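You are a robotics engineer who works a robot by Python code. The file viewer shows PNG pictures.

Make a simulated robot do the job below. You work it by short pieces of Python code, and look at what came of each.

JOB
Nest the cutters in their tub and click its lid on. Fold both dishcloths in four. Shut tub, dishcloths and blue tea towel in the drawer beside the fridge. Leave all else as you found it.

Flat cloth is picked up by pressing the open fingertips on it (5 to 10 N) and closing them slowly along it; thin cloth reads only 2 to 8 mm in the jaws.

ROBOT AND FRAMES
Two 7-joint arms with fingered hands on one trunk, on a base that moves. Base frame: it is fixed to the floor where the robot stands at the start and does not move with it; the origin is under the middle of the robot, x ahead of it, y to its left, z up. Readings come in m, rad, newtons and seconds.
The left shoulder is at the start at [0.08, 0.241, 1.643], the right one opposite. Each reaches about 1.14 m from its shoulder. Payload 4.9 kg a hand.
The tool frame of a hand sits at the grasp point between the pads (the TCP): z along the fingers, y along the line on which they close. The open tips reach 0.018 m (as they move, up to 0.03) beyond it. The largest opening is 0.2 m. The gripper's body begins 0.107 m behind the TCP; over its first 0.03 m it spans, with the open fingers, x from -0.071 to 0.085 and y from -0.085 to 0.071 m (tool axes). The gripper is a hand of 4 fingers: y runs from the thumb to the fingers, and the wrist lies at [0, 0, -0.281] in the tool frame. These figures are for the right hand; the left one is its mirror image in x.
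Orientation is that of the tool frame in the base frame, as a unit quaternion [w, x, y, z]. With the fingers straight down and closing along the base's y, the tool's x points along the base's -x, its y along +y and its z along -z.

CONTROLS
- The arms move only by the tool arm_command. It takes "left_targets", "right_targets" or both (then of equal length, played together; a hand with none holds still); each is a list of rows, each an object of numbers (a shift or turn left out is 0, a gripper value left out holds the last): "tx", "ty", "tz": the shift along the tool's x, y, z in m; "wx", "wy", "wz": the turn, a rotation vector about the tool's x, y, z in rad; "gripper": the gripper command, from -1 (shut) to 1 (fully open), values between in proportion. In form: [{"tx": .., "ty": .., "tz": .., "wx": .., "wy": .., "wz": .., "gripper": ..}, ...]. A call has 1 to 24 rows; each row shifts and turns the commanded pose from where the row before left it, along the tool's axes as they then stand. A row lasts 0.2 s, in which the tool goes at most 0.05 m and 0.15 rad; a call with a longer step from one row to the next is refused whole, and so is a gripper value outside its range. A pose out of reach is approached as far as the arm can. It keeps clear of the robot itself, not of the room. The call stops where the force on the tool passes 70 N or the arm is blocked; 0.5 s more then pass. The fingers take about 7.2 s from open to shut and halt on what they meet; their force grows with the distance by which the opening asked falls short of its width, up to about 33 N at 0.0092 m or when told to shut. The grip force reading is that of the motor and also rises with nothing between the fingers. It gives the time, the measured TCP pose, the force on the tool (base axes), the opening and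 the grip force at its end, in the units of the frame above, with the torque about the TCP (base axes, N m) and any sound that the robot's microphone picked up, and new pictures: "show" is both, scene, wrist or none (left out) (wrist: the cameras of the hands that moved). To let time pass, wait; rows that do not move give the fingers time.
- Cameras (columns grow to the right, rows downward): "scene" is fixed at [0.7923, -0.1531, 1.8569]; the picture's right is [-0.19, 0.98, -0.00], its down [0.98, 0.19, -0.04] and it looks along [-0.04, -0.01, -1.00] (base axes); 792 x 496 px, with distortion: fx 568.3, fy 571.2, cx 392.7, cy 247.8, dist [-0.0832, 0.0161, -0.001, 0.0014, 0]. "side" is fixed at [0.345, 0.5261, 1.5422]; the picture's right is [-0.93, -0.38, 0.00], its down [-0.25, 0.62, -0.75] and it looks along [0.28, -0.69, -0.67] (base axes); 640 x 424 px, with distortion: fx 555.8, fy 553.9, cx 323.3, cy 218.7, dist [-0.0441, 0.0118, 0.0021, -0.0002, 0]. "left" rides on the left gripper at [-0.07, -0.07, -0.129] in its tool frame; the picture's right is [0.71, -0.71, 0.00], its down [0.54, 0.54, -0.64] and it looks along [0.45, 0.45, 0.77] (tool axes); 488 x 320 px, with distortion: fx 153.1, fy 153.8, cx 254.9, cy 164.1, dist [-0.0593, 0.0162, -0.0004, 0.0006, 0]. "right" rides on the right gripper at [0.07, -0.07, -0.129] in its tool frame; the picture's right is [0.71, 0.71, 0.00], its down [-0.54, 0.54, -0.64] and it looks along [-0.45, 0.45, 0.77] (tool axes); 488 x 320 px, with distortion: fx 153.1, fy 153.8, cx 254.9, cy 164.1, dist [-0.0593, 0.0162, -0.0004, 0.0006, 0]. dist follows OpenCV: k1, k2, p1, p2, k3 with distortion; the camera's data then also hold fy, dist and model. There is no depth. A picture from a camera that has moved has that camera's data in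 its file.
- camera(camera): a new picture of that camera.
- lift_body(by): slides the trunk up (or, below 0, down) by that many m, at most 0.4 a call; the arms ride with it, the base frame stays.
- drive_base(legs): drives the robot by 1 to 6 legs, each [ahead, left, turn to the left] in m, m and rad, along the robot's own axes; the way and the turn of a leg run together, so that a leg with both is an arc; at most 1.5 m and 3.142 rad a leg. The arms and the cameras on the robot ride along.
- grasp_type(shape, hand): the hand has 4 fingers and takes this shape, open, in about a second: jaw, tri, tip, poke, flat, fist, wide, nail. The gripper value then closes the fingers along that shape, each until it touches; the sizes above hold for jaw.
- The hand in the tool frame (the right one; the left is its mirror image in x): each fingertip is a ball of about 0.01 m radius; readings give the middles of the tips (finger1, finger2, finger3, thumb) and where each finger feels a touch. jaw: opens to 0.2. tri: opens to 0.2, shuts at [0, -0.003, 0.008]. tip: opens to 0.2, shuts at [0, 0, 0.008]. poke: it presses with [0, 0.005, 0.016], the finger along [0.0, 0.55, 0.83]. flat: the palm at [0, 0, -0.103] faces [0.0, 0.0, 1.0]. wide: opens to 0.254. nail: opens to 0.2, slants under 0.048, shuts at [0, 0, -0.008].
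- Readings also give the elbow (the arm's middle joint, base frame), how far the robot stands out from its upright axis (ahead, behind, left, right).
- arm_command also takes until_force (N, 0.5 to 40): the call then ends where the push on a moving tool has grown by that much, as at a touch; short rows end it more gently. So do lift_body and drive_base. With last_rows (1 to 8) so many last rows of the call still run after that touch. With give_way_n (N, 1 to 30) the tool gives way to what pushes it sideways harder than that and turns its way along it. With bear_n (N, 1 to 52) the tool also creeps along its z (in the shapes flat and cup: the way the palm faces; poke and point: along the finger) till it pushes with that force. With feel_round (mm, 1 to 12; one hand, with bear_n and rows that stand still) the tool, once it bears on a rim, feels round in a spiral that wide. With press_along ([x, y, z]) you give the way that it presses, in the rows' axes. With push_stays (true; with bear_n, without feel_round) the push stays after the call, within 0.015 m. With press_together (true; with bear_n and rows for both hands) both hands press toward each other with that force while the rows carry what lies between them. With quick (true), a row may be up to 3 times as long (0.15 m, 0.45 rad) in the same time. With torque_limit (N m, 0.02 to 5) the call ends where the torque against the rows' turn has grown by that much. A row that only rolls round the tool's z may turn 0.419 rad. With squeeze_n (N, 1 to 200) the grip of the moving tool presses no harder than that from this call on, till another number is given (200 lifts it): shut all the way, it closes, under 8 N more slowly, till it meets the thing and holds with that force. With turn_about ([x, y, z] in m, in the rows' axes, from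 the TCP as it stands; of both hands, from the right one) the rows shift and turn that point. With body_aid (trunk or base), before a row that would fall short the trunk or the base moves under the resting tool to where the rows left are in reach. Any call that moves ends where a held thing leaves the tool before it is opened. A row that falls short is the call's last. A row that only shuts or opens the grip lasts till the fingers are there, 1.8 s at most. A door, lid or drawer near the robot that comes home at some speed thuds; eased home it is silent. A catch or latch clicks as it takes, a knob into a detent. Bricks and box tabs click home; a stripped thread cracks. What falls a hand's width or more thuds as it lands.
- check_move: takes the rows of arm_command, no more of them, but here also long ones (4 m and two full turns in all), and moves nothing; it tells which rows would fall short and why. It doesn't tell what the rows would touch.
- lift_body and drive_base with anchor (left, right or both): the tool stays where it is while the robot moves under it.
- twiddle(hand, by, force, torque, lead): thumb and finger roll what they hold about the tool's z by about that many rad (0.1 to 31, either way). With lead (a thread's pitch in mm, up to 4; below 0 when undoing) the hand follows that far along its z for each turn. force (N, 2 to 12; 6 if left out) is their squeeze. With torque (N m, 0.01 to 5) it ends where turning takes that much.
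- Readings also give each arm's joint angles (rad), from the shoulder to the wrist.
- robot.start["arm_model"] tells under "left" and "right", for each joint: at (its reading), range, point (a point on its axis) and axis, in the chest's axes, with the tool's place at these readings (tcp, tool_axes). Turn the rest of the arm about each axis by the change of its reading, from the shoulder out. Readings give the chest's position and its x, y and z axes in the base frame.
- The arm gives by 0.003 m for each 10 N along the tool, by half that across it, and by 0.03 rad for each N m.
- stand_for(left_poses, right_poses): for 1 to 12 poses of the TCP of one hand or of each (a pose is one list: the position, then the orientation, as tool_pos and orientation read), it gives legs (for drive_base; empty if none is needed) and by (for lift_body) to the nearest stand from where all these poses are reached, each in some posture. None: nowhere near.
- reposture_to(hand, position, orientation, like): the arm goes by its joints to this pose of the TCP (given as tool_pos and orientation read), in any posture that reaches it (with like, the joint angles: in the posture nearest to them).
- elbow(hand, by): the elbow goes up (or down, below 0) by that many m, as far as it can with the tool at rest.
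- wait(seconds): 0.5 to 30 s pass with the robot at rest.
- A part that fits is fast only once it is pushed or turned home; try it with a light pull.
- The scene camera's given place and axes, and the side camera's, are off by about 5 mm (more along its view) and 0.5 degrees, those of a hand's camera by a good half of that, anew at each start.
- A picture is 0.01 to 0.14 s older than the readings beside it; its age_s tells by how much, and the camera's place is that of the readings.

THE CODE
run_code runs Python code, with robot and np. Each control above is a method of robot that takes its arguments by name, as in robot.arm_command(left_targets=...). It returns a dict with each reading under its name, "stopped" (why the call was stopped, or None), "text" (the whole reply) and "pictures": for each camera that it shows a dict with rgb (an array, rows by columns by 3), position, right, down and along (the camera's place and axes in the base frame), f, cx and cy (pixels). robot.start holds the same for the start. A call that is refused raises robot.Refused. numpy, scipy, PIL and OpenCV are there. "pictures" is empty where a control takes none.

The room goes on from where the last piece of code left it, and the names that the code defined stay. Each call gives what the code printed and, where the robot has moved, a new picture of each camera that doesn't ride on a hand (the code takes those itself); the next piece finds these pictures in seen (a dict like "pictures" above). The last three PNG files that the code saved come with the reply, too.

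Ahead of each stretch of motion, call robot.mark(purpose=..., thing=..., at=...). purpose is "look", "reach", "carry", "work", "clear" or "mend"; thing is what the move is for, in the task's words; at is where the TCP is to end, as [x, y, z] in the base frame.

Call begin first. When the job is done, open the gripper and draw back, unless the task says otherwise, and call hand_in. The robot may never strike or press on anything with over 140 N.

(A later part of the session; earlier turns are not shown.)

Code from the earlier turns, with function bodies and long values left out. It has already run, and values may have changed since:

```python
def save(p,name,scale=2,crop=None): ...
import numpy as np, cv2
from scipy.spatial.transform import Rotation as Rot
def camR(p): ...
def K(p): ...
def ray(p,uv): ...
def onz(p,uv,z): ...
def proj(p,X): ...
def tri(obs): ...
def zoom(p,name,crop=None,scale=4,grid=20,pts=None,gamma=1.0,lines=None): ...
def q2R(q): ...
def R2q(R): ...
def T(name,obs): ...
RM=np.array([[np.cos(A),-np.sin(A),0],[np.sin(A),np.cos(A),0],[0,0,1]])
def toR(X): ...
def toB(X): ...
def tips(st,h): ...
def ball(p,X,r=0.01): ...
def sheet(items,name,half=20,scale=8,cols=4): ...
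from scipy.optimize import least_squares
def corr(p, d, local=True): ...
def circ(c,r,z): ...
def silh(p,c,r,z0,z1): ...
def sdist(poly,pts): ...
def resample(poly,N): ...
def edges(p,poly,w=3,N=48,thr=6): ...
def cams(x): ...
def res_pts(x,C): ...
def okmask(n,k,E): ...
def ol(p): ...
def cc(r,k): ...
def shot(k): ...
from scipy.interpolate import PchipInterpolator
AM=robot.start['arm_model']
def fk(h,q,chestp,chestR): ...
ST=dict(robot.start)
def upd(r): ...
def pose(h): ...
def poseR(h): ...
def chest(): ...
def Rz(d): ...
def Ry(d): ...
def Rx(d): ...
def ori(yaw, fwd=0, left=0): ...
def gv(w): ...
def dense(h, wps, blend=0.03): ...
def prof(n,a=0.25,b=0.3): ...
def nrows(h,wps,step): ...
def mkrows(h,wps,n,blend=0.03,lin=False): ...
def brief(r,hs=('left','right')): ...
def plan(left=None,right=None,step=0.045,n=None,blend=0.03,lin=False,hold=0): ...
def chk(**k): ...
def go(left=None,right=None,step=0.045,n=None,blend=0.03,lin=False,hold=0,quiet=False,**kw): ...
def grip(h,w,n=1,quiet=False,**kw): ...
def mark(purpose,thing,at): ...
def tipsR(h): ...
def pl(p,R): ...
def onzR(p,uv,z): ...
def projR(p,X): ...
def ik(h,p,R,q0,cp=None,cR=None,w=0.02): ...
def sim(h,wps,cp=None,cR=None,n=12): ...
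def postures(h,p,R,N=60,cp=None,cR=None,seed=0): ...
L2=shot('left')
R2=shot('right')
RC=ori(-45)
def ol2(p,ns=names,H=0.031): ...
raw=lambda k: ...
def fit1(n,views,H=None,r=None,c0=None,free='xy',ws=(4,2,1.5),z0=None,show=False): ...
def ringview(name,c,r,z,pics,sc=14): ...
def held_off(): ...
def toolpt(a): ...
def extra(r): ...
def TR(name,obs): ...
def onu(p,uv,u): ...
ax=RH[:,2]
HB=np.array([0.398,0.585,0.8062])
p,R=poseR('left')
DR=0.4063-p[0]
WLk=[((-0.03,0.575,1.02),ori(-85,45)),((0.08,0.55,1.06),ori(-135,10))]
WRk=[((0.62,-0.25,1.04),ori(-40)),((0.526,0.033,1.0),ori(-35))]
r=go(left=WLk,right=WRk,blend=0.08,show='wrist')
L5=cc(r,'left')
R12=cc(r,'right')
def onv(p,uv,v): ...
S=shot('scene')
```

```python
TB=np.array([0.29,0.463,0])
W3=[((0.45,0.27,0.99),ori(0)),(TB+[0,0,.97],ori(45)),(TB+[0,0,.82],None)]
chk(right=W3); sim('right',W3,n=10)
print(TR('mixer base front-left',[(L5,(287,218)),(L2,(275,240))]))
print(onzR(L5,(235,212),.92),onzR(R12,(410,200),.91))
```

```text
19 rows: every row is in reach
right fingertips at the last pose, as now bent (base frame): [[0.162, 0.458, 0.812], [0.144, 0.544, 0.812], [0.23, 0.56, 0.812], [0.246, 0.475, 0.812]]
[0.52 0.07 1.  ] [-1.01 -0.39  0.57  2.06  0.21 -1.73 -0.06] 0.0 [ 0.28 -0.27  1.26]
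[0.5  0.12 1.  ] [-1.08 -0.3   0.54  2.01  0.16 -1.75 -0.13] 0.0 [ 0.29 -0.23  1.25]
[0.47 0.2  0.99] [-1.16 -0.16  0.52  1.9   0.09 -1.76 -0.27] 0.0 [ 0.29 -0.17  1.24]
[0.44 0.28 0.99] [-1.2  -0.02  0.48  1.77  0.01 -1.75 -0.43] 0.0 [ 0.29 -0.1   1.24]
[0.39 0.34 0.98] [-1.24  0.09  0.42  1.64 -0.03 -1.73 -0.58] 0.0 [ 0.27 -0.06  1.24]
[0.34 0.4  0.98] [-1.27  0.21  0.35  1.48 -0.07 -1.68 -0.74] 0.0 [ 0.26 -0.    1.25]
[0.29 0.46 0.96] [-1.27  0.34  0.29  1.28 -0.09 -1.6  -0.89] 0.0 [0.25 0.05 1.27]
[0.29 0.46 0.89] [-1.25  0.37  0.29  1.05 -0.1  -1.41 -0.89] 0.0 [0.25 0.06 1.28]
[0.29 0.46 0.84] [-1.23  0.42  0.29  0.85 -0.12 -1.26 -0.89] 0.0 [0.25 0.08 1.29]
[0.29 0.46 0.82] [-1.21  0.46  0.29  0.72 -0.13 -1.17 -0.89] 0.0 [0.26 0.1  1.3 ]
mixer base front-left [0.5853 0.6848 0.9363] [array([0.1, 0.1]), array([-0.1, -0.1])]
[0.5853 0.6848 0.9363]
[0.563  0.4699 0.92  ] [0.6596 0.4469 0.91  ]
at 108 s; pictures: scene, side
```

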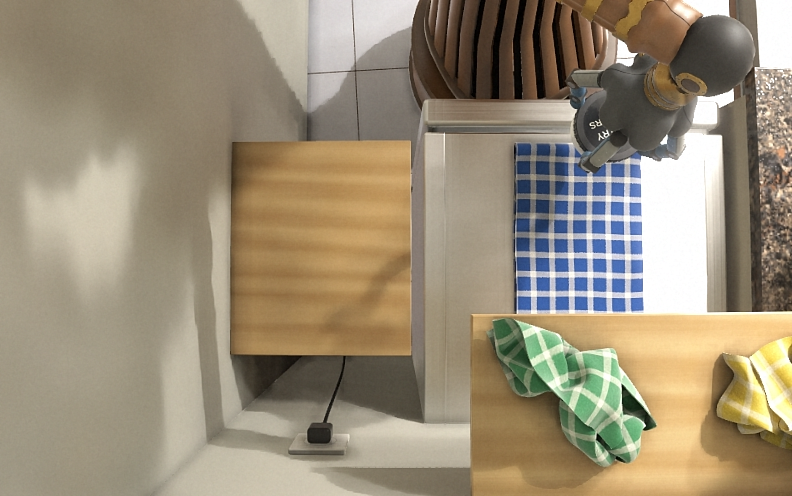

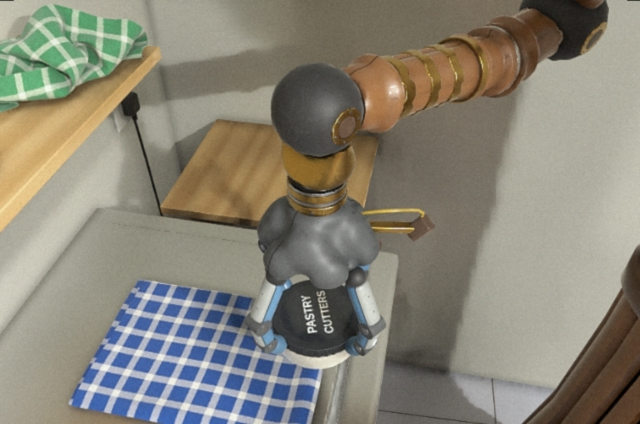

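```python
W3=[((0.45,0.27,0.995),ori(-40)),(TB+[0,0,.985],ori(-45)),(TB+[0,0,.875],None)]
chk(right=W3)
mark('carry','tub',TB+[0,0,.805])
r=go(right=W3,blend=0.04,step=0.04,show='wrist'); print(r['right_joint angles'])
R13=cc(r,'right'); L6=shot('left')
def box(p):
    ls=[]
    for a,b in [((.04,.387,.84),(.42,.387,.84)),((.04,.387,.757),(.55,.387,.757)),((.04,.782,.757),(.55,.782,.757)),((.04,.782,.84),(.42,.782,.84)),((.4,.33,.905),(.4,.8,.905))]:
        X=np.linspace(a,b,30); c=(toB(X)-p['position'])@camR(p).T; X=X[(c[:,2]>0.01)&(np.hypot(c[:,0],c[:,1])<2*c[:,2])]
        if len(X)>1: ls.append(projR(p,X))
    return ls
zoom(R13,'a.png',None,3,grid=40,gamma=1.6,lines=box(R13)); zoom(L6,'b.png',None,3,grid=40,gamma=1.6,lines=box(L6))
```

```text
18 rows: every row is in reach
right fingertips at the last pose, as now bent (base frame): [[0.145, 0.543, 0.867], [0.231, 0.561, 0.867], [0.247, 0.475, 0.867], [0.162, 0.458, 0.867]]
t=112.4 stopped: None {}
  right pos [0.2893 0.4624 0.8743] F [-0.9 -1.  -2.1] w 0.1043 gf 13.7 elb [0.259 0.065 1.281] {'right_touch': [[0.0547, -0.0001, 0.0065], [0.0014, 0.0557, 0.0056], [-0.055, 0.0, 0.0059], [-0.0011, -0.0546, 0.0054]]}
[-1.223, 0.375, 0.236, 0.998, -0.091, -1.363, 0.695]
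at 112 s; pictures: scene, side, a.png, b.png
```

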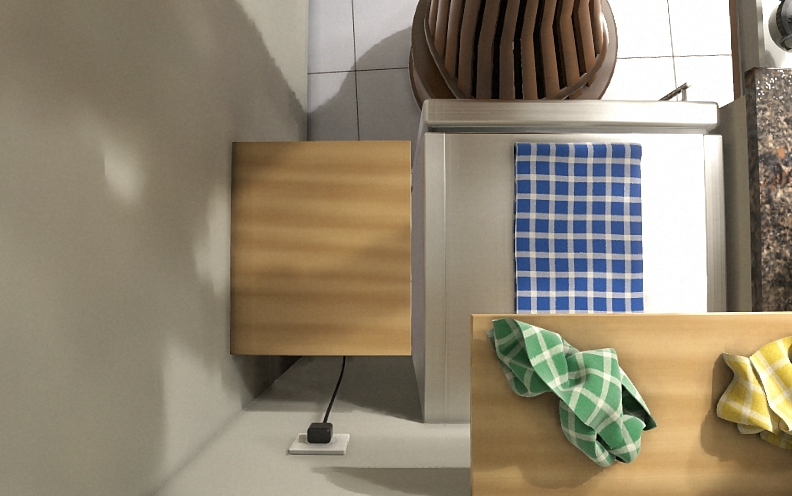

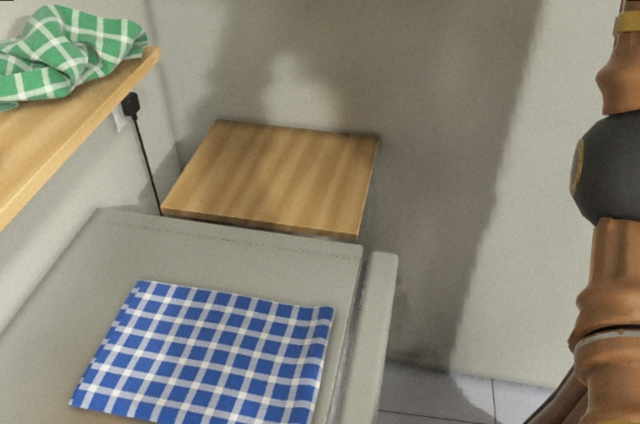

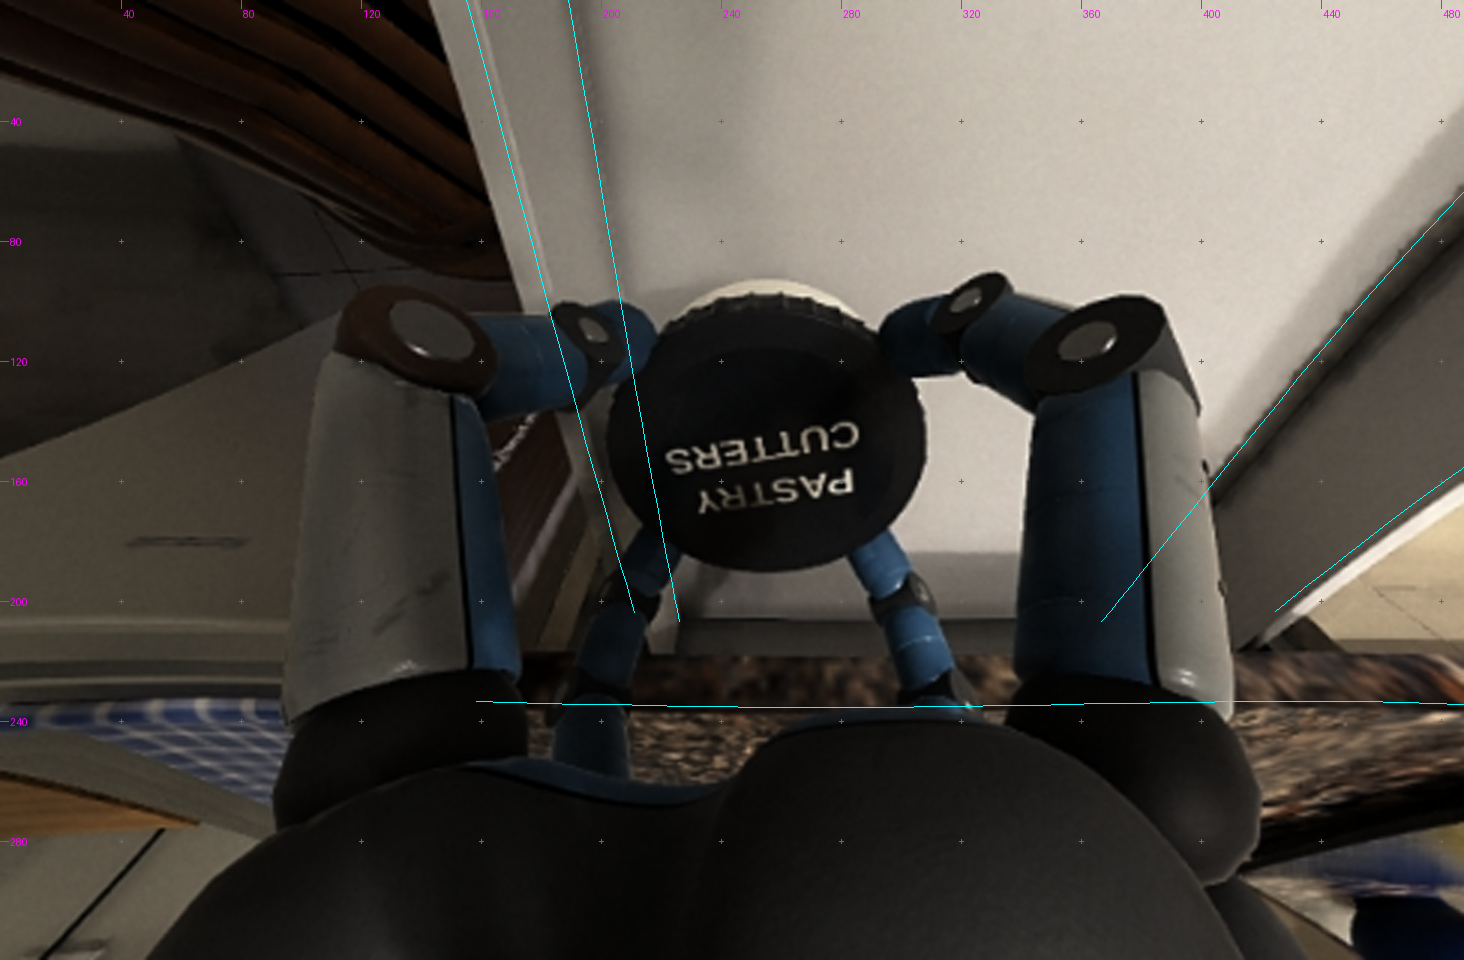

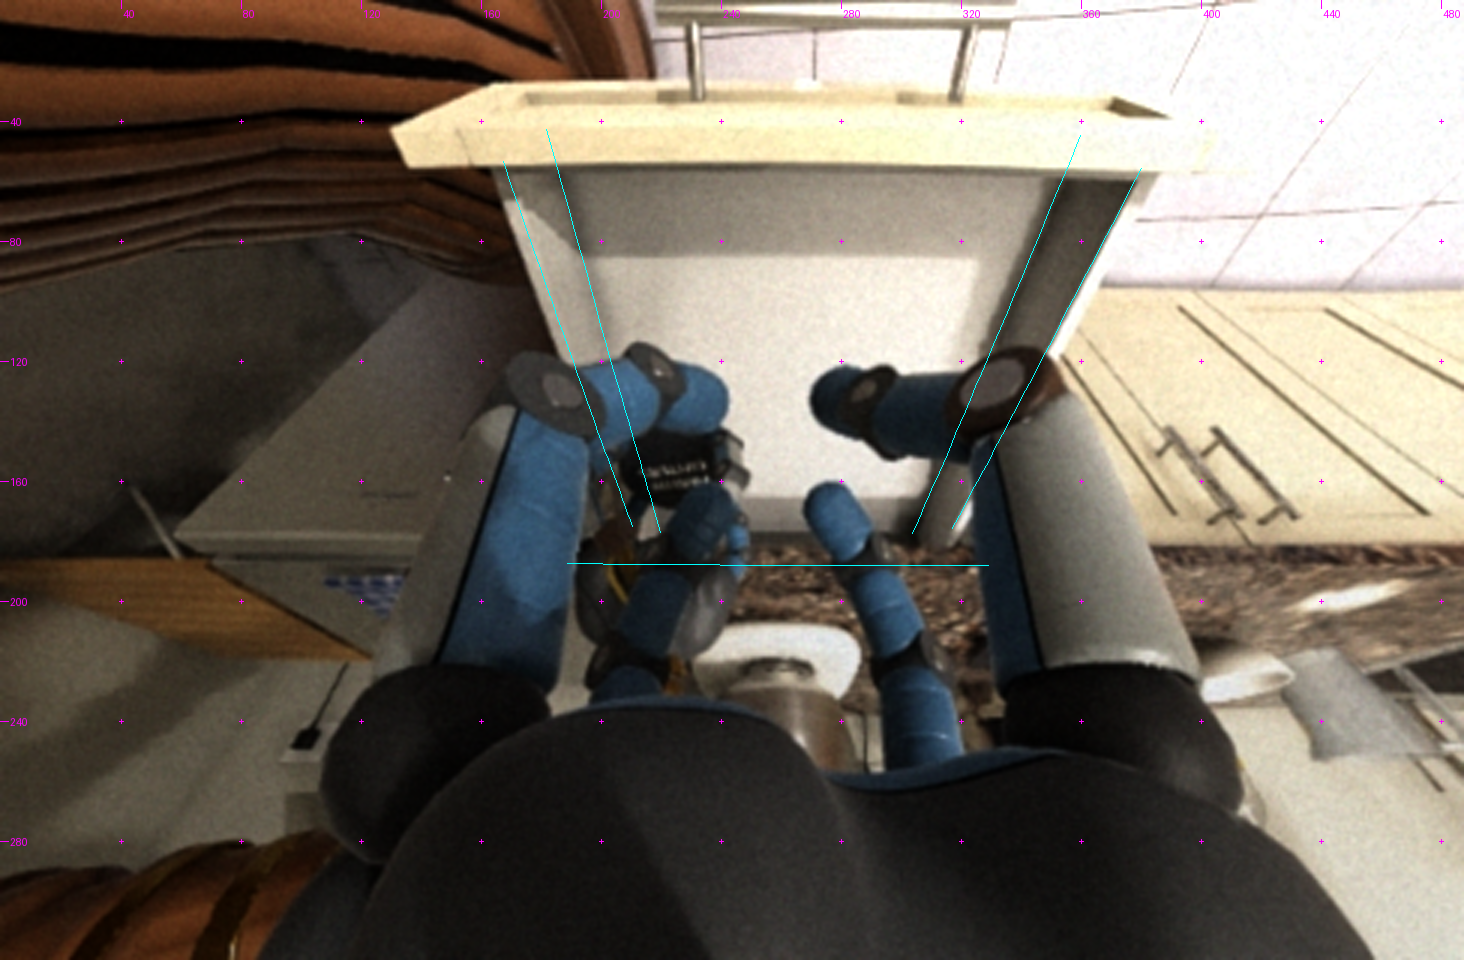

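```python
TB=np.array([0.29,0.467,0])
r=go(right=[(TB+[0,0,.822],RC)],step=0.02,quiet=True)
r=go(right=[(TB+[0,0,.79],RC)],n=8,lin=True,until_force=5,show='wrist'); extra(r)
zoom(cc(r,'right'),'a.png',None,2.5,grid=40,gamma=1.3,lines=box(cc(r,'right')))
```

```text
t=114.9 stopped: stopped in row 3 (right hand): the force on the tool changed by as much as was asked; the commanded pose now lies on the row's line, as far along as the tool got {}
  right pos [0.2896 0.4681 0.816 ] F [-0.5 -1.4 -0.5] w 0.1043 gf 13.8 elb [0.265 0.106 1.303] {'right_touch': [[0.0549, -0.0003, 0.0057], [0.0013, 0.0564, 0.0057], [-0.055, 0.0004, 0.0062], [-0.0014, -0.0533, 0.0066]]}
['time_s: 114.9', "right joints allow a turn about the tool's z of: [2.443, -3.84]", "stopped in row 3 (right hand): the force on the tool changed by as much as was asked; the commanded pose now lies on the row's line, as far along as the tool got"]
at 115 s; pictures: scene, side, a.png
```

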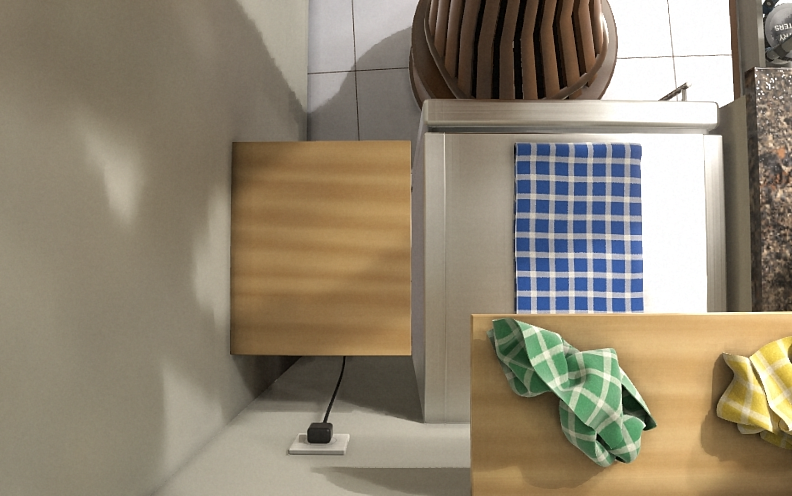

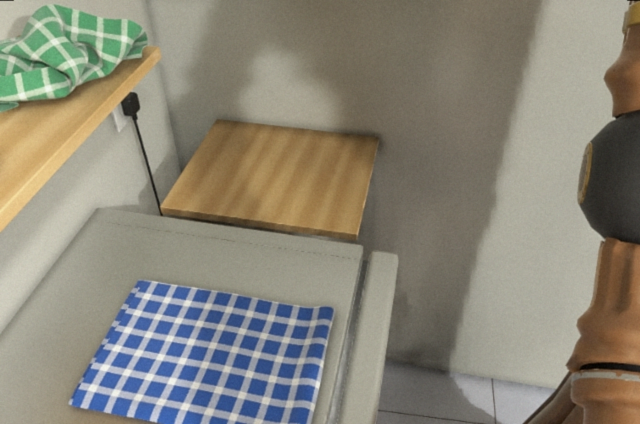

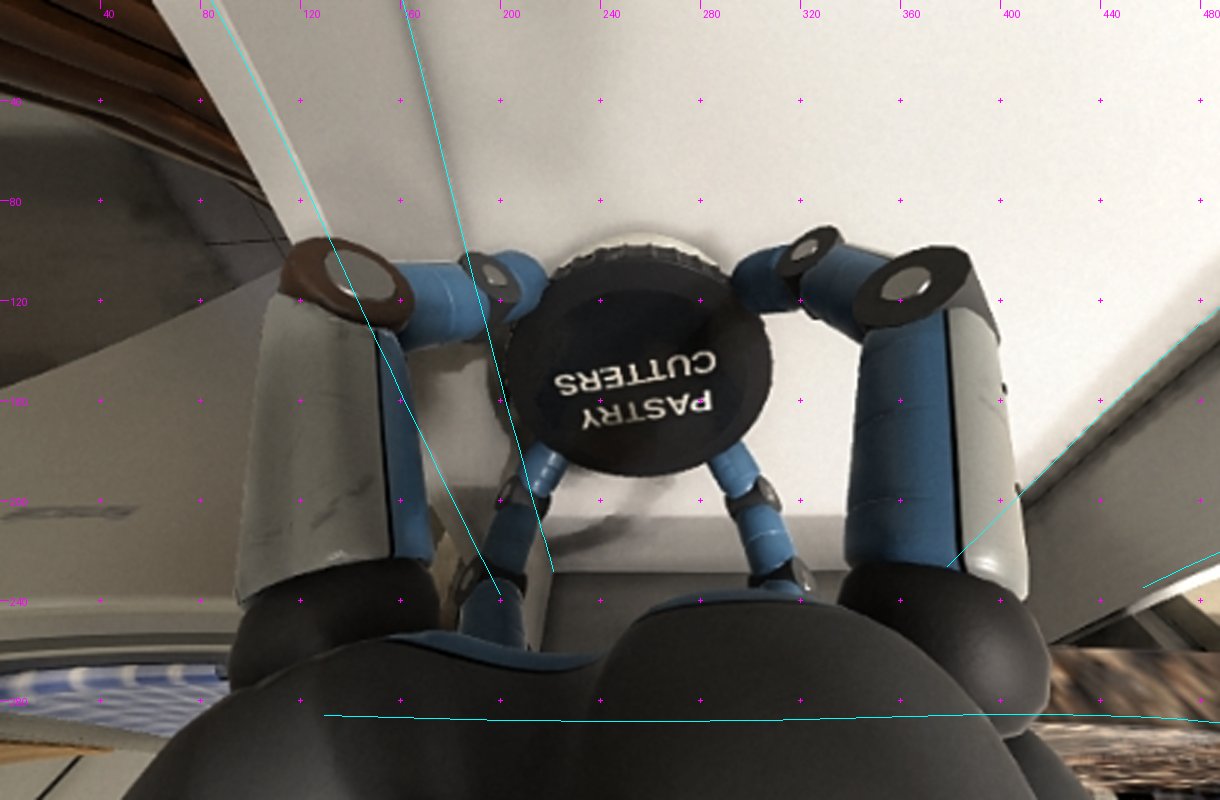

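```python
r=grip('right',0,n=4,bear_n=4); extra(r)
```

```text
t=115.9 stopped: None {}
  right pos [0.2898 0.4681 0.8155] F [-1.4 -0.4  3.2] w 0.1043 gf 13.9 elb [0.265 0.107 1.304] {'right_touch': [[0.055, 0.0004, 0.0059], [0.0016, 0.0557, 0.0058], [-0.0544, -0.0008, 0.0055], [-0.0009, -0.0544, 0.0054]]}
['time_s: 115.9', "right joints allow a turn about the tool's z of: [2.443, -3.84]"]
at 116 s; pictures: scene, side
```

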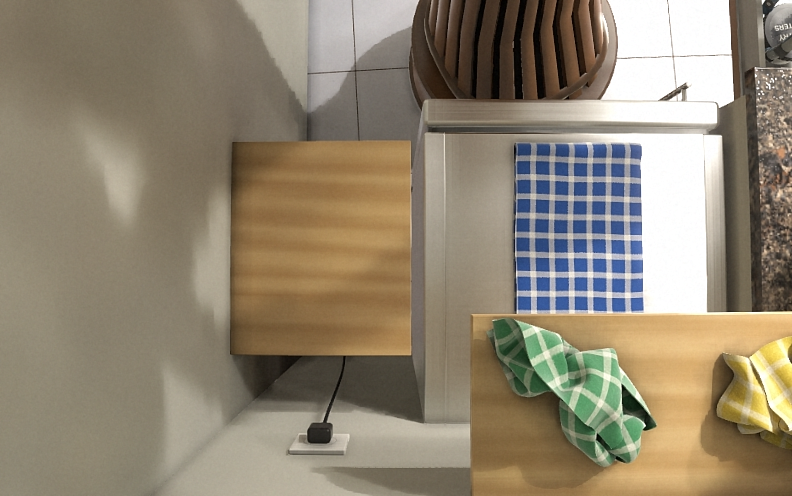

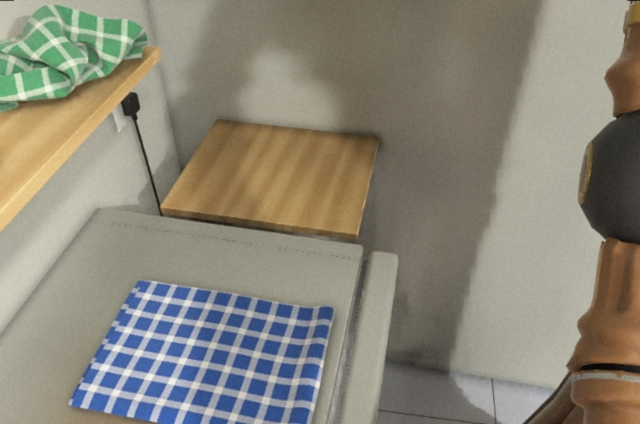

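```python
ZD=0.768
mark('clear','tub',TB+[0,0,.97])
r=grip('right',0.12)
def avg(k,n=6):
    ps=[shot(k) for _ in range(n)]; p=dict(ps[0]); p['rgb']=np.mean([q['rgb'].astype(float) for q in ps],0).round().astype(np.uint8); return p
S=avg('scene'); D=avg('side')
zoom(S,'a.png',(495,120,665,325),5,grid=20)
zoom(D,'b.png',(50,260,360,424),5,grid=20)
zoom(R2,'c.png',(220,140,420,250),7,grid=20)
```

```text
t=117.1 stopped: None {}
  right pos [0.2899 0.4674 0.8144] F [-1.1 -1.5  0.2] w 0.1193 gf 0.0 elb [0.266 0.105 1.303] {}
at 117 s; pictures: scene, side, a.png, b.png, c.png
```

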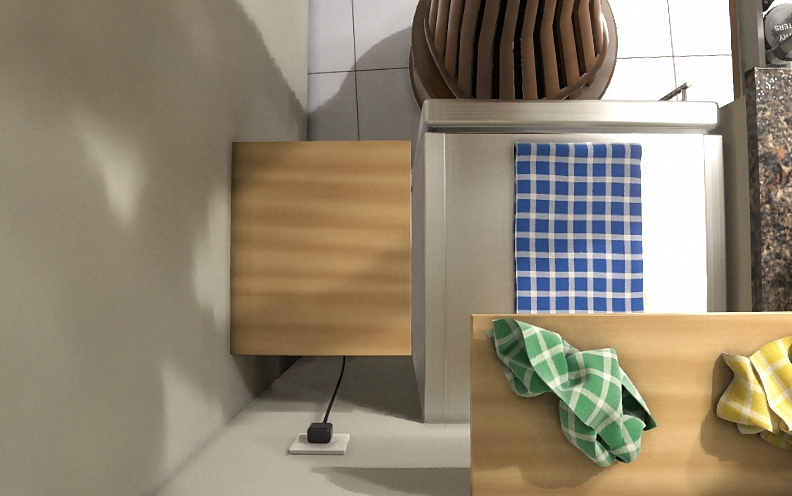

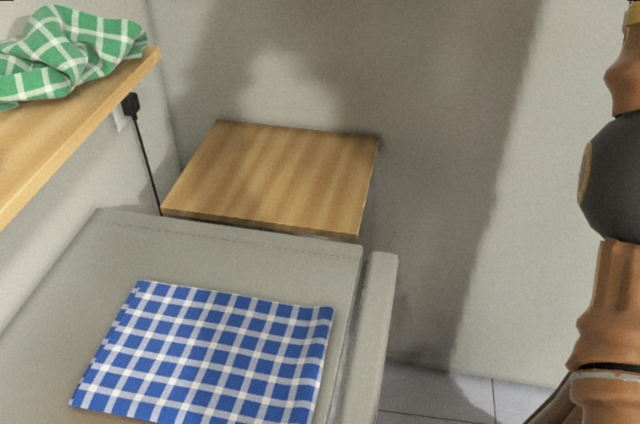

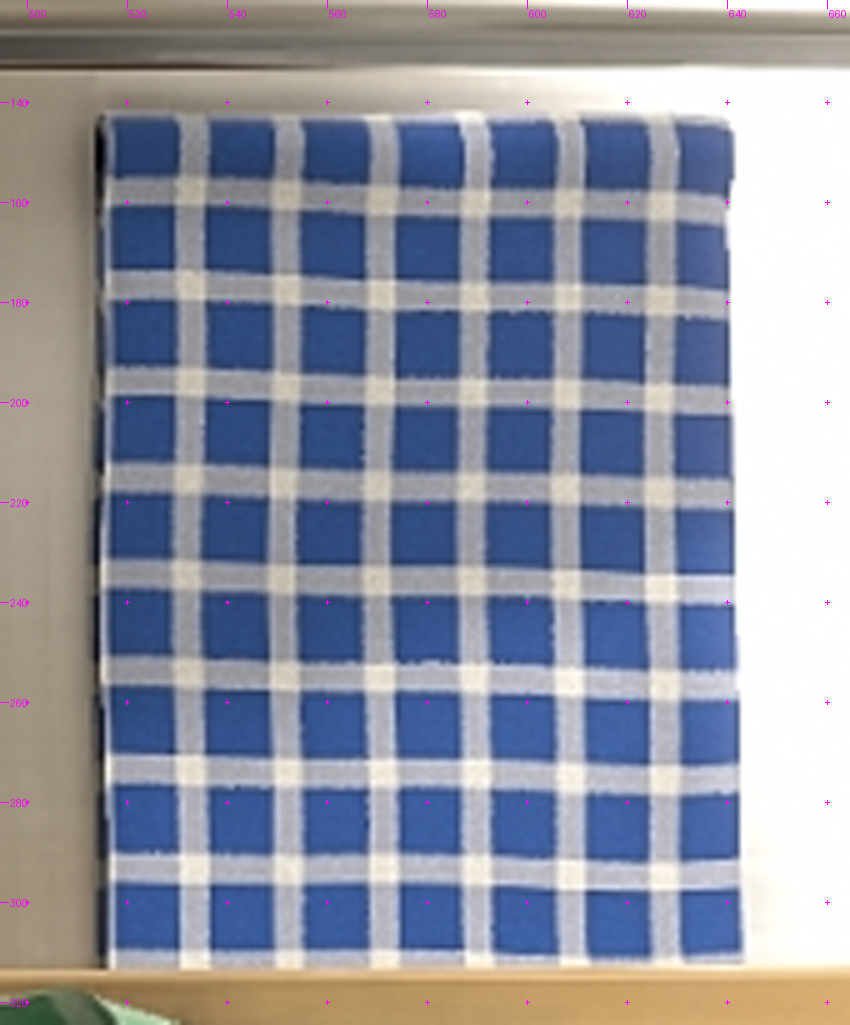

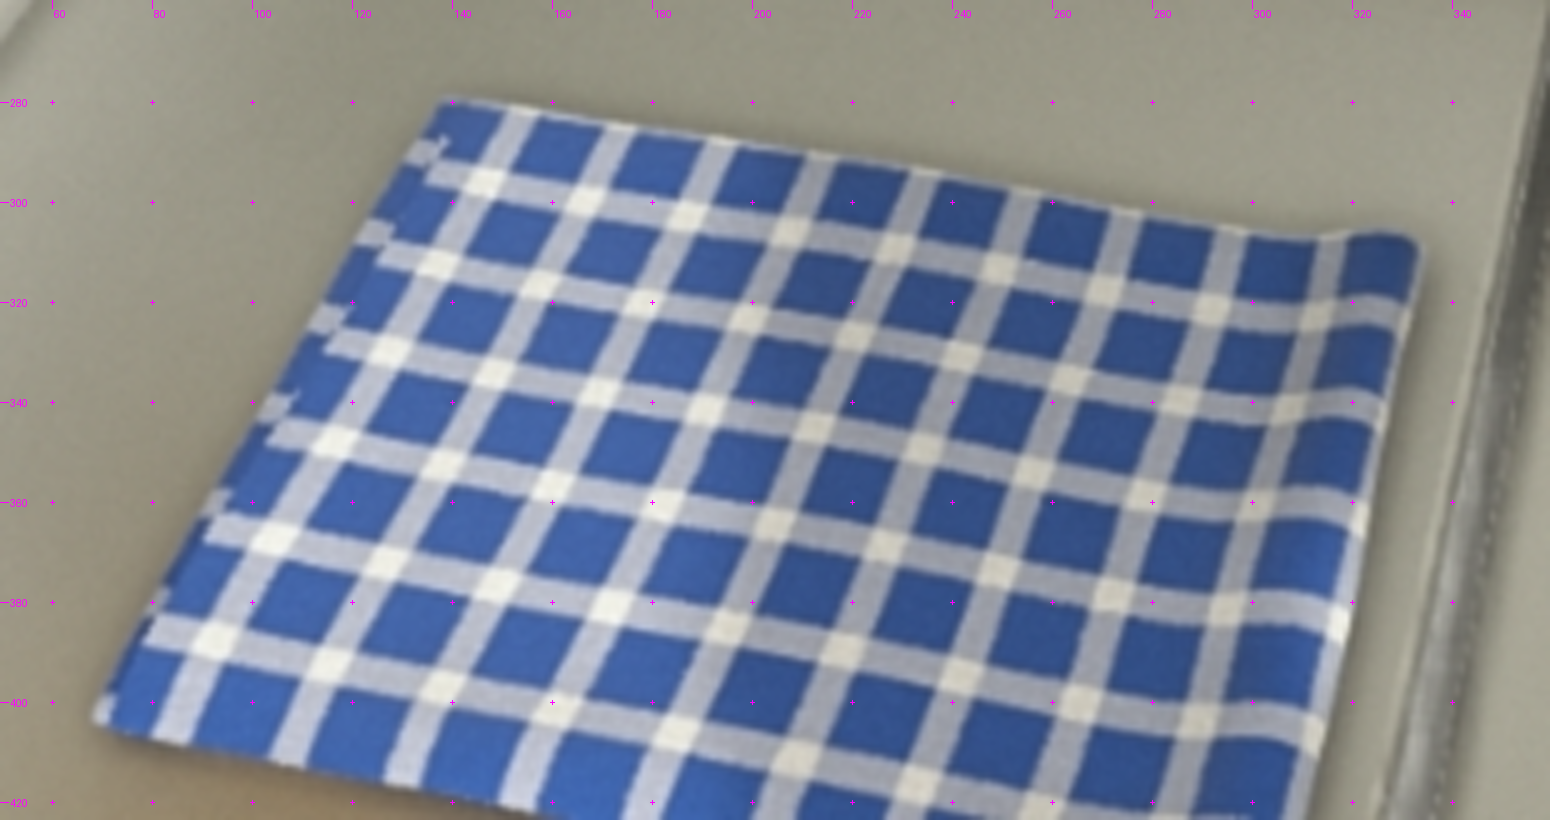

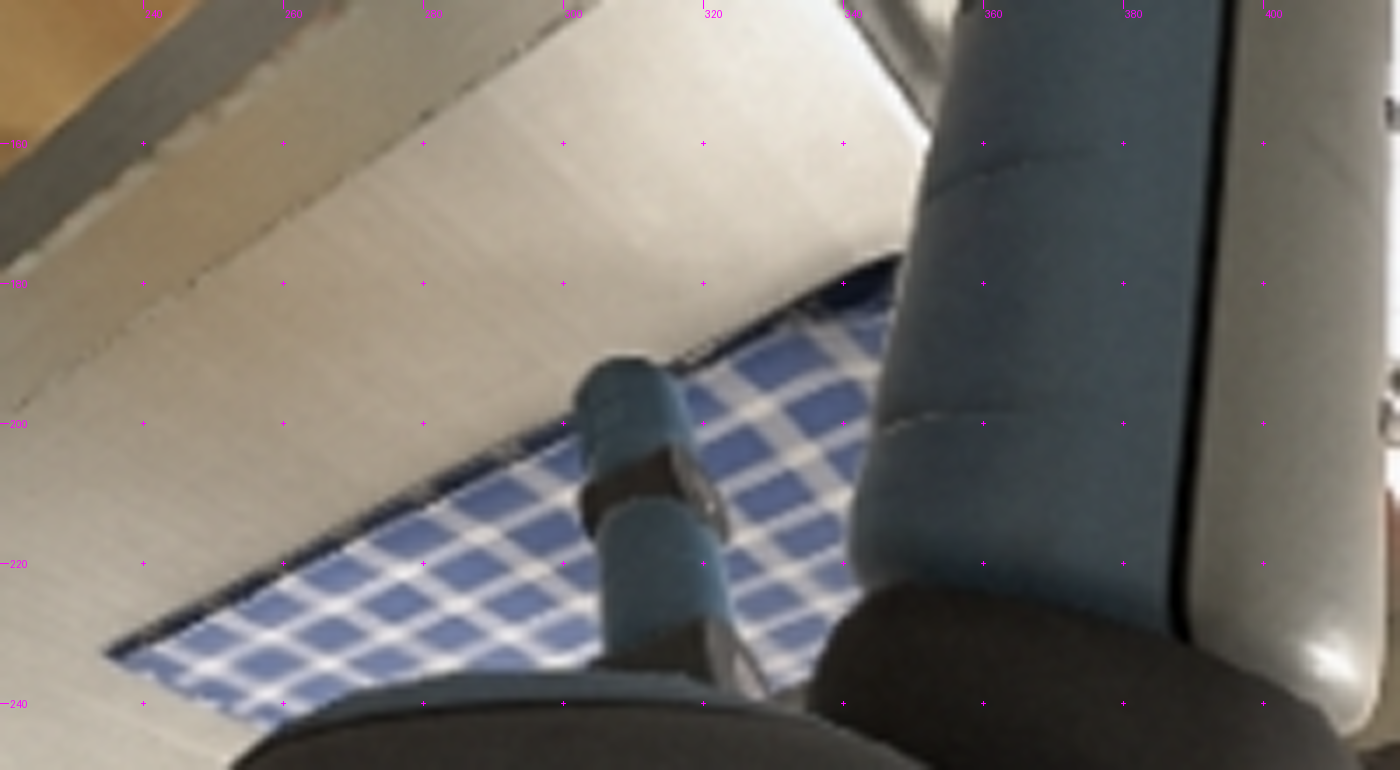

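```python
ZF=0.850
RCl=ori(-135)
PR=np.array([0.541,-0.056,ZF]); PL=np.array([0.541,0.114,ZF])
WR_=[((0.29,0.467,0.97),RC),((0.45,0.25,1.0),None,0.05),((0.535,0.0,0.97),None),(PR+[0,0,.06],None)]
WL_=[((0.10,0.55,1.06),None,0.05),((0.30,0.47,1.05),RCl),((0.50,0.22,0.99),None),(PL+[0,0,.06],None)]
def sync(TL,TRr):
    # timed two-hand path: lists of (t,pos,R,width); returns rows
    out={}
    for h,Tt in (('left',TL),('right',TRr)):
        if not Tt: continue
        p,R=poseR(h); ts=[0]; Ps=[p]; Rs=[R]; ws=[None]
        for w in Tt:
            ts.append(w[0]); Ps.append(np.array(w[1],float) if w[1] is not None else Ps[-1]); Rs.append(w[2] if len(w)>2 and w[2] is not None else Rs[-1]); ws.append(w[3] if len(w)>3 and w[3] is not None else ws[-1])
        N=int(ts[-1]); f=PchipInterpolator([-1]+ts+[N+1],np.array([Ps[0]]+Ps+[Ps[-1]]))
        Q=Rot.from_matrix(np.array(Rs)).as_quat()
        for i in range(1,len(Q)):
            if Q[i]@Q[i-1]<0: Q[i]=-Q[i]
        g=PchipInterpolator([-1]+ts+[N+1],np.r_[Q[:1],Q,Q[-1:]])
        rows=[]; traj=[]
        for k in range(1,N+1):
            pn=f(k); Rn=Rot.from_quat(g(k)).as_matrix(); t=R.T@(pn-p); w=Rot.from_matrix(R.T@Rn).as_rotvec()
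            row=dict(zip(('tx','ty','tz','wx','wy','wz'),[round(float(v),5) for v in (*t,*w)]))
            wd=ws[int(np.searchsorted(ts,k-1e-9))]
            if wd is not None: row['gripper']=gv(wd)
            rows.append(row); p,R=pn,Rn; traj.append((pn,Rn))
        out[h]=(rows,traj)
    return out
def segd(a,b,c,d):
    s=np.linspace(0,1,12)[:,None]; X=a+s*(b-a); Y=c+s*(d-c); return np.linalg.norm(X[:,None]-Y[None],axis=2).min()
def schk(TL,TRr,verbose=False,cp=None,cR=None,qs=None):
    o=sync(TL,TRr)
    for h,(rows,tr) in o.items():
        print(h,len(rows),'max step',round(max(np.linalg.norm([r['tx'],r['ty'],r['tz']]) for r in rows),3),round(max(np.linalg.norm([r['wx'],r['wy'],r['wz']]) for r in rows),3))
    if len(o)==2:
        print('min hand gap',min(segd(a[0]-.05*a[1][:,2],a[0]-.28*a[1][:,2],b[0]-.05*b[1][:,2],b[0]-.28*b[1][:,2]) for a,b in zip(o['left'][1],o['right'][1])).round(3))
    N=len(next(iter(o.values()))[0]); idx=np.unique(np.linspace(0,N-1,min(N,24)).round().astype(int)); a={}
    for h,(rows,tr) in o.items():
        p,R=poseR(h); rr=[]
        for i in idx:
            pn,Rn=tr[i]; rr.append(dict(zip(('tx','ty','tz','wx','wy','wz'),[float(v) for v in (*(R.T@(pn-p)),*Rot.from_matrix(R.T@Rn).as_rotvec())]))); p,R=pn,Rn
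        a[h+'_targets']=rr
    if cp is None: print([l for l in robot.check_move(**a)['text'].split('\n') if 'fingertips' not in l])
    if verbose:
        q={h:np.array(qs[h] if qs else ST[h+'_joint angles']) for h in o}
        for i in range(N):
            line=''; J={}
            for h in o:
                q[h],e,el=ik(h,*o[h][1][i],q[h],cp,cR); J[h]=toR(fk(h,q[h],*(chest() if cp is None else (cp,cR)))[2])
                line+=' %s %s %.2f el %s |'%(o[h][1][i][0].round(2),q[h].round(1),e,el.round(2))
            if len(o)==2: line+=' %.2f'%segd(J['left'][3],J['left'][5],J['right'][3],J['right'][5])
            if i%verbose==verbose-1 or i==N-1: print(i+1,line)
        return q
def sgo(TL,TRr,quiet=False,**kw):
    o=sync(TL,TRr); N=len(next(iter(o.values()))[0])
    for i in range(0,N,24):
        r=upd(robot.arm_command(**{h+'_targets':v[0][i:i+24] for h,v in o.items()},**kw))
        if r['stopped']: break
    if not quiet: brief(r,list(o))
    return r
TRr=[(5,(0.292,0.465,0.955),RC),(12,(0.45,0.24,1.0),None,0.05),(19,(0.535,-0.01,0.97)),(24,PR+[0,0,.05])]
TL=[(5,(0.09,0.55,1.06),None,0.05),(12,(0.29,0.46,1.05),RCl),(19,(0.495,0.21,0.99)),(24,PL+[0,0,.05])]
q=schk(TL,TRr,4)
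```

```text
left 24 max step 0.055 0.037
right 24 max step 0.052 0.002
min hand gap 0.17
['every row is in reach']
4  [0.09 0.55 1.06] [-0.2 -0.8  0.7  2.3  0.6 -1.5 -1.6] 0.00 el [-0.24  0.24  1.34] | [0.29 0.47 0.93] [-1.2  0.3  0.2  1.2 -0.1 -1.5  0.7] 0.00 el [0.26 0.06 1.28] | 0.29
8  [0.15 0.53 1.06] [-0.3 -0.7  0.6  2.3  0.4 -1.6 -1.4] 0.00 el [-0.2   0.27  1.31] | [0.34 0.4  0.98] [-1.2  0.2  0.3  1.5 -0.  -1.7  0.6] 0.00 el [ 0.27 -0.01  1.25] | 0.27
12  [0.29 0.46 1.05] [-0.4 -0.4  0.4  2.2  0.2 -1.9 -1.1] 0.00 el [-0.09  0.31  1.25] | [0.45 0.24 1.  ] [-1.1 -0.1  0.4  1.9  0.  -1.8  0.4] 0.00 el [ 0.28 -0.14  1.23] | 0.28
16  [0.42 0.32 1.02] [-0.6 -0.2  0.1  2.   0.  -1.8 -0.8] 0.00 el [0.01 0.31 1.23] | [0.51 0.08 0.99] [-1.  -0.4  0.5  2.   0.2 -1.7  0.2] 0.00 el [ 0.27 -0.26  1.25] | 0.26
20  [0.51 0.18 0.97] [-0.7  0.  -0.   1.7 -0.  -1.7 -0.5] 0.00 el [0.11 0.29 1.24] | [ 0.54 -0.02  0.96] [-0.9 -0.5  0.6  2.   0.3 -1.6  0. ] 0.00 el [ 0.25 -0.32  1.28] | 0.21
24  [0.54 0.11 0.9 ] [-0.8  0.2 -0.1  1.3  0.  -1.5 -0.4] 0.00 el [0.16 0.26 1.25] | [ 0.54 -0.06  0.9 ] [-0.9 -0.5  0.6  1.9  0.3 -1.4 -0. ] 0.00 el [ 0.25 -0.33  1.28] | 0.17
at 117 s; pictures: scene, side
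```

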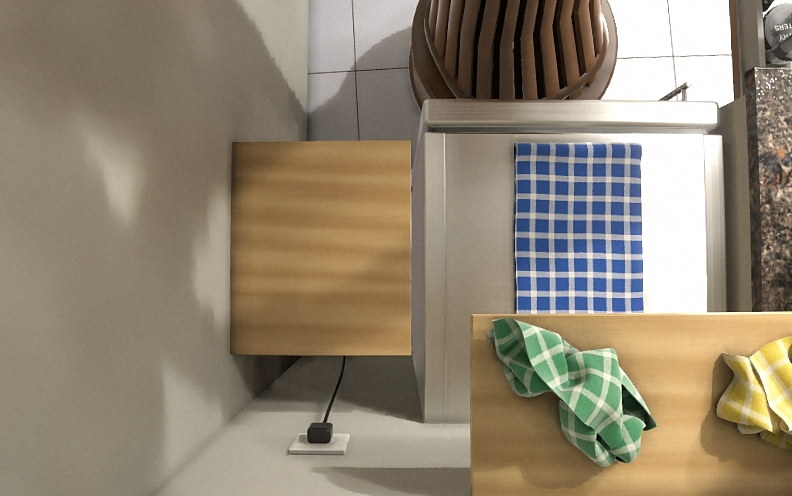

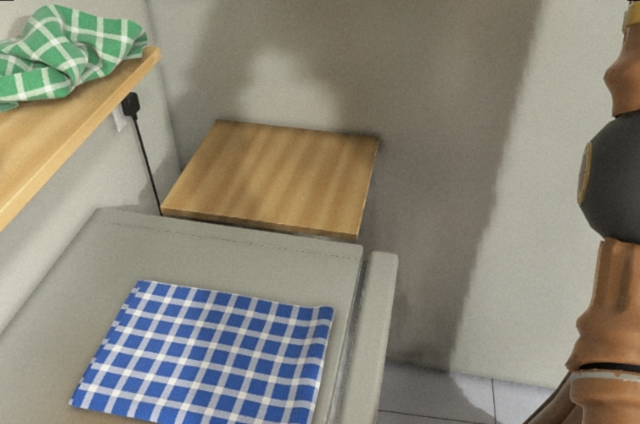

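```python
def stand(u,v,psi,z): return toB([u,v,z]), RM@Rz(psi)
def armpts(h,q,cp,cR):
    a,b,c=fk(h,q,cp,cR); return toR(c[1]),toR(c[3]),toR(c[5]),toR(a-0.06*b[:,2])
def ik2(pL,RL_,pR,RR_,qL,qR,cp,cR):
    lim=np.array(AM['left']['range']); x0=np.clip(np.r_[qL,qR],np.r_[lim[:,0],lim[:,0]]+.03,np.r_[lim[:,1],lim[:,1]]-.03)
    def f(x):
        out=[]; J={}
        for h,q,p,R in (('left',x[:7],pL,RL_),('right',x[7:],pR,RR_)):
            a,b,c=fk(h,q,cp,cR); out+=[(a-toB(p))*10,Rot.from_matrix(b.T@RM@R).as_rotvec()*3]; J[h]=(c[3],c[5],a-.1*b[:,2])
        d=min(segd(J['left'][0],J['left'][1],J['right'][0],J['right'][1]),segd(J['left'][0],J['left'][1],J['right'][1],J['right'][2]),segd(J['left'][1],J['left'][2],J['right'][0],J['right'][1]))
        f.d=d; return np.concatenate(out+[[3*max(0,0.15-d)],0.02*(x-x0)])
    s=least_squares(f,x0,bounds=(np.r_[lim[:,0],lim[:,0]],np.r_[lim[:,1],lim[:,1]]),max_nfev=40); f(s.x)
    return s.x[:7],s.x[7:],np.linalg.norm(s.fun[:12]),f.d
for stn in [(0.097,0.042,26.5),(0.03,0.07,35),(0.097,0.042,50)]:
    print(stn); qL,qR=q['left'],q['right']
    for (u,vc,z,fw,lf,zt) in [(0.62,0.03,1.22,25,0,1.683),(0.5,0.3,1.22,15,10,1.683),(0.37,0.64,1.22,0,15,1.683),(0.37,0.64,1.09,0,15,1.56),(0.26,0.64,0.92,0,10,1.56),(0.11,0.64,0.80,-10,5,1.56)]:
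        cp,cR=stand(*stn,zt)
        qL,qR,e,d=ik2([u,vc+.085,z],ori(-135,fw,lf/2),[u,vc-.085,z],ori(-45,fw,lf),qL,qR,cp,cR)
        print((u,vc,z),round(e,3),round(d,3),qL.round(1),qR.round(1),armpts('left',qL,cp,cR)[1].round(2),armpts('right',qR,cp,cR)[1].round(2))
```

```text
(0.097, 0.042, 26.5)
(0.62, 0.03, 1.22) 0.021 0.169 [-0.8  0.2 -0.1  2.  -0.2 -1.8 -0.5] [-0.9 -0.5  0.8  2.6  0.1 -1.9 -0. ] [0.18 0.25 1.25] [ 0.26 -0.33  1.28]
(0.5, 0.3, 1.22) 0.101 0.188 [-0.4 -0.   0.1  2.3 -0.  -2.  -1. ] [ 0.5 -0.1 -1.   2.4 -0.3 -2.   0. ] [0.09 0.3  1.24] [ 0.23 -0.1   1.24]
(0.37, 0.64, 1.22) 0.137 0.062 [-0.5  0.5  1.1  2.  -0.5 -2.  -2.2] [-0.5  0.6 -0.7  1.6  0.4 -1.8  0.9] [0.28 0.33 1.29] [0.42 0.1  1.33]
(0.37, 0.64, 1.09) 0.136 0.067 [-0.4  0.4  1.1  2.  -0.5 -2.  -2.1] [-0.5  0.6 -0.7  1.6  0.4 -1.8  0.9] [0.26 0.33 1.16] [0.41 0.1  1.2 ]
(0.26, 0.64, 0.92) 0.084 0.096 [-0.4  0.   1.1  1.9 -0.  -1.8 -1.9] [-0.6  0.5 -0.7  1.3  0.3 -1.5  1. ] [0.08 0.33 1.11] [0.36 0.1  1.19]
(0.11, 0.64, 0.8) 0.002 0.149 [-1.  -0.7  1.1  1.6  0.5 -1.5 -1.4] [-1.   0.7 -0.7  0.7  0.5 -1.2  1.1] [-0.15  0.47  1.2 ] [0.27 0.16 1.23]
(0.03, 0.07, 35)
(0.62, 0.03, 1.22) 0.0 0.17 [-0.8  0.4 -0.1  1.7 -0.1 -1.7 -0.4] [-0.8 -0.6  1.   2.5  0.3 -1.8 -0.1] [0.16 0.26 1.29] [ 0.23 -0.32  1.3 ]
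(0.5, 0.3, 1.22) 0.002 0.19 [-0.5  0.2  0.   2.1 -0.1 -2.  -0.9] [-1.6 -0.3  1.1  2.4  0.2 -2.   0.4] [0.09 0.32 1.26] [ 0.34 -0.17  1.26]
(0.37, 0.64, 1.22) 0.081 0.099 [-0.5  0.5  0.8  1.8 -0.5 -2.  -1.9] [-1.3  0.5  0.8  1.8 -0.2 -1.9  0.3] [0.19 0.36 1.3 ] [0.18 0.16 1.31]
(0.37, 0.64, 1.09) 0.077 0.104 [-0.5  0.5  0.8  1.8 -0.5 -2.  -1.9] [-1.3  0.5  0.8  1.8 -0.2 -1.9  0.3] [0.18 0.37 1.18] [0.18 0.16 1.18]
(0.26, 0.64, 0.92) 0.006 0.147 [ 1.3  0.2 -1.2  1.8  0.2 -1.8 -1.5] [-1.5  0.4  0.8  1.5 -0.2 -1.6  0.5] [-0.05  0.44  1.13] [0.16 0.1  1.16]
(0.11, 0.64, 0.8) 0.002 0.149 [ 1.8  0.5 -1.9  1.6  0.3 -1.6 -1.4] [-1.5  0.5  0.8  1.1 -0.1 -1.4  0.7] [-0.17  0.47  1.16] [0.13 0.13 1.18]
(0.097, 0.042, 50)
(0.62, 0.03, 1.22) 0.508 0.173 [-1.   0.4 -0.2  1.8 -0.  -1.7 -0.5] [-0.6 -0.9  0.8  2.6  0.3 -1.6  0.2] [0.15 0.23 1.28] [ 0.31 -0.39  1.39]
(0.5, 0.3, 1.22) 0.114 0.177 [-0.6  0.2 -0.   2.  -0.  -2.  -1. ] [ 0.  -0.3 -0.2  2.6 -0.2 -2.   0.1] [0.09 0.29 1.26] [ 0.26 -0.12  1.24]
(0.37, 0.64, 1.22) 0.083 0.106 [-0.5  0.5  0.5  1.7 -0.4 -2.  -1.9] [-0.4  0.3 -0.2  1.9  0.1 -2.   0.8] [0.17 0.37 1.31] [0.37 0.13 1.27]
(0.37, 0.64, 1.09) 0.079 0.112 [-0.4  0.5  0.4  1.7 -0.3 -2.  -1.8] [-0.4  0.3 -0.2  1.9  0.1 -1.9  0.8] [0.16 0.38 1.18] [0.37 0.12 1.15]
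(0.26, 0.64, 0.92) 0.004 0.148 [ 1.   0.4 -1.2  1.6  0.3 -1.7 -1.5] [-0.6  0.3 -0.3  1.6  0.1 -1.6  1. ] [-0.06  0.44  1.15] [0.34 0.1  1.14]
(0.11, 0.64, 0.8) 0.001 0.15 [ 1.4  0.6 -1.8  1.5  0.5 -1.5 -1.4] [-0.8  0.4 -0.3  1.1  0.3 -1.3  1.1] [-0.16  0.47  1.19] [0.3  0.15 1.16]
at 117 s; pictures: none, as the robot has not moved
```

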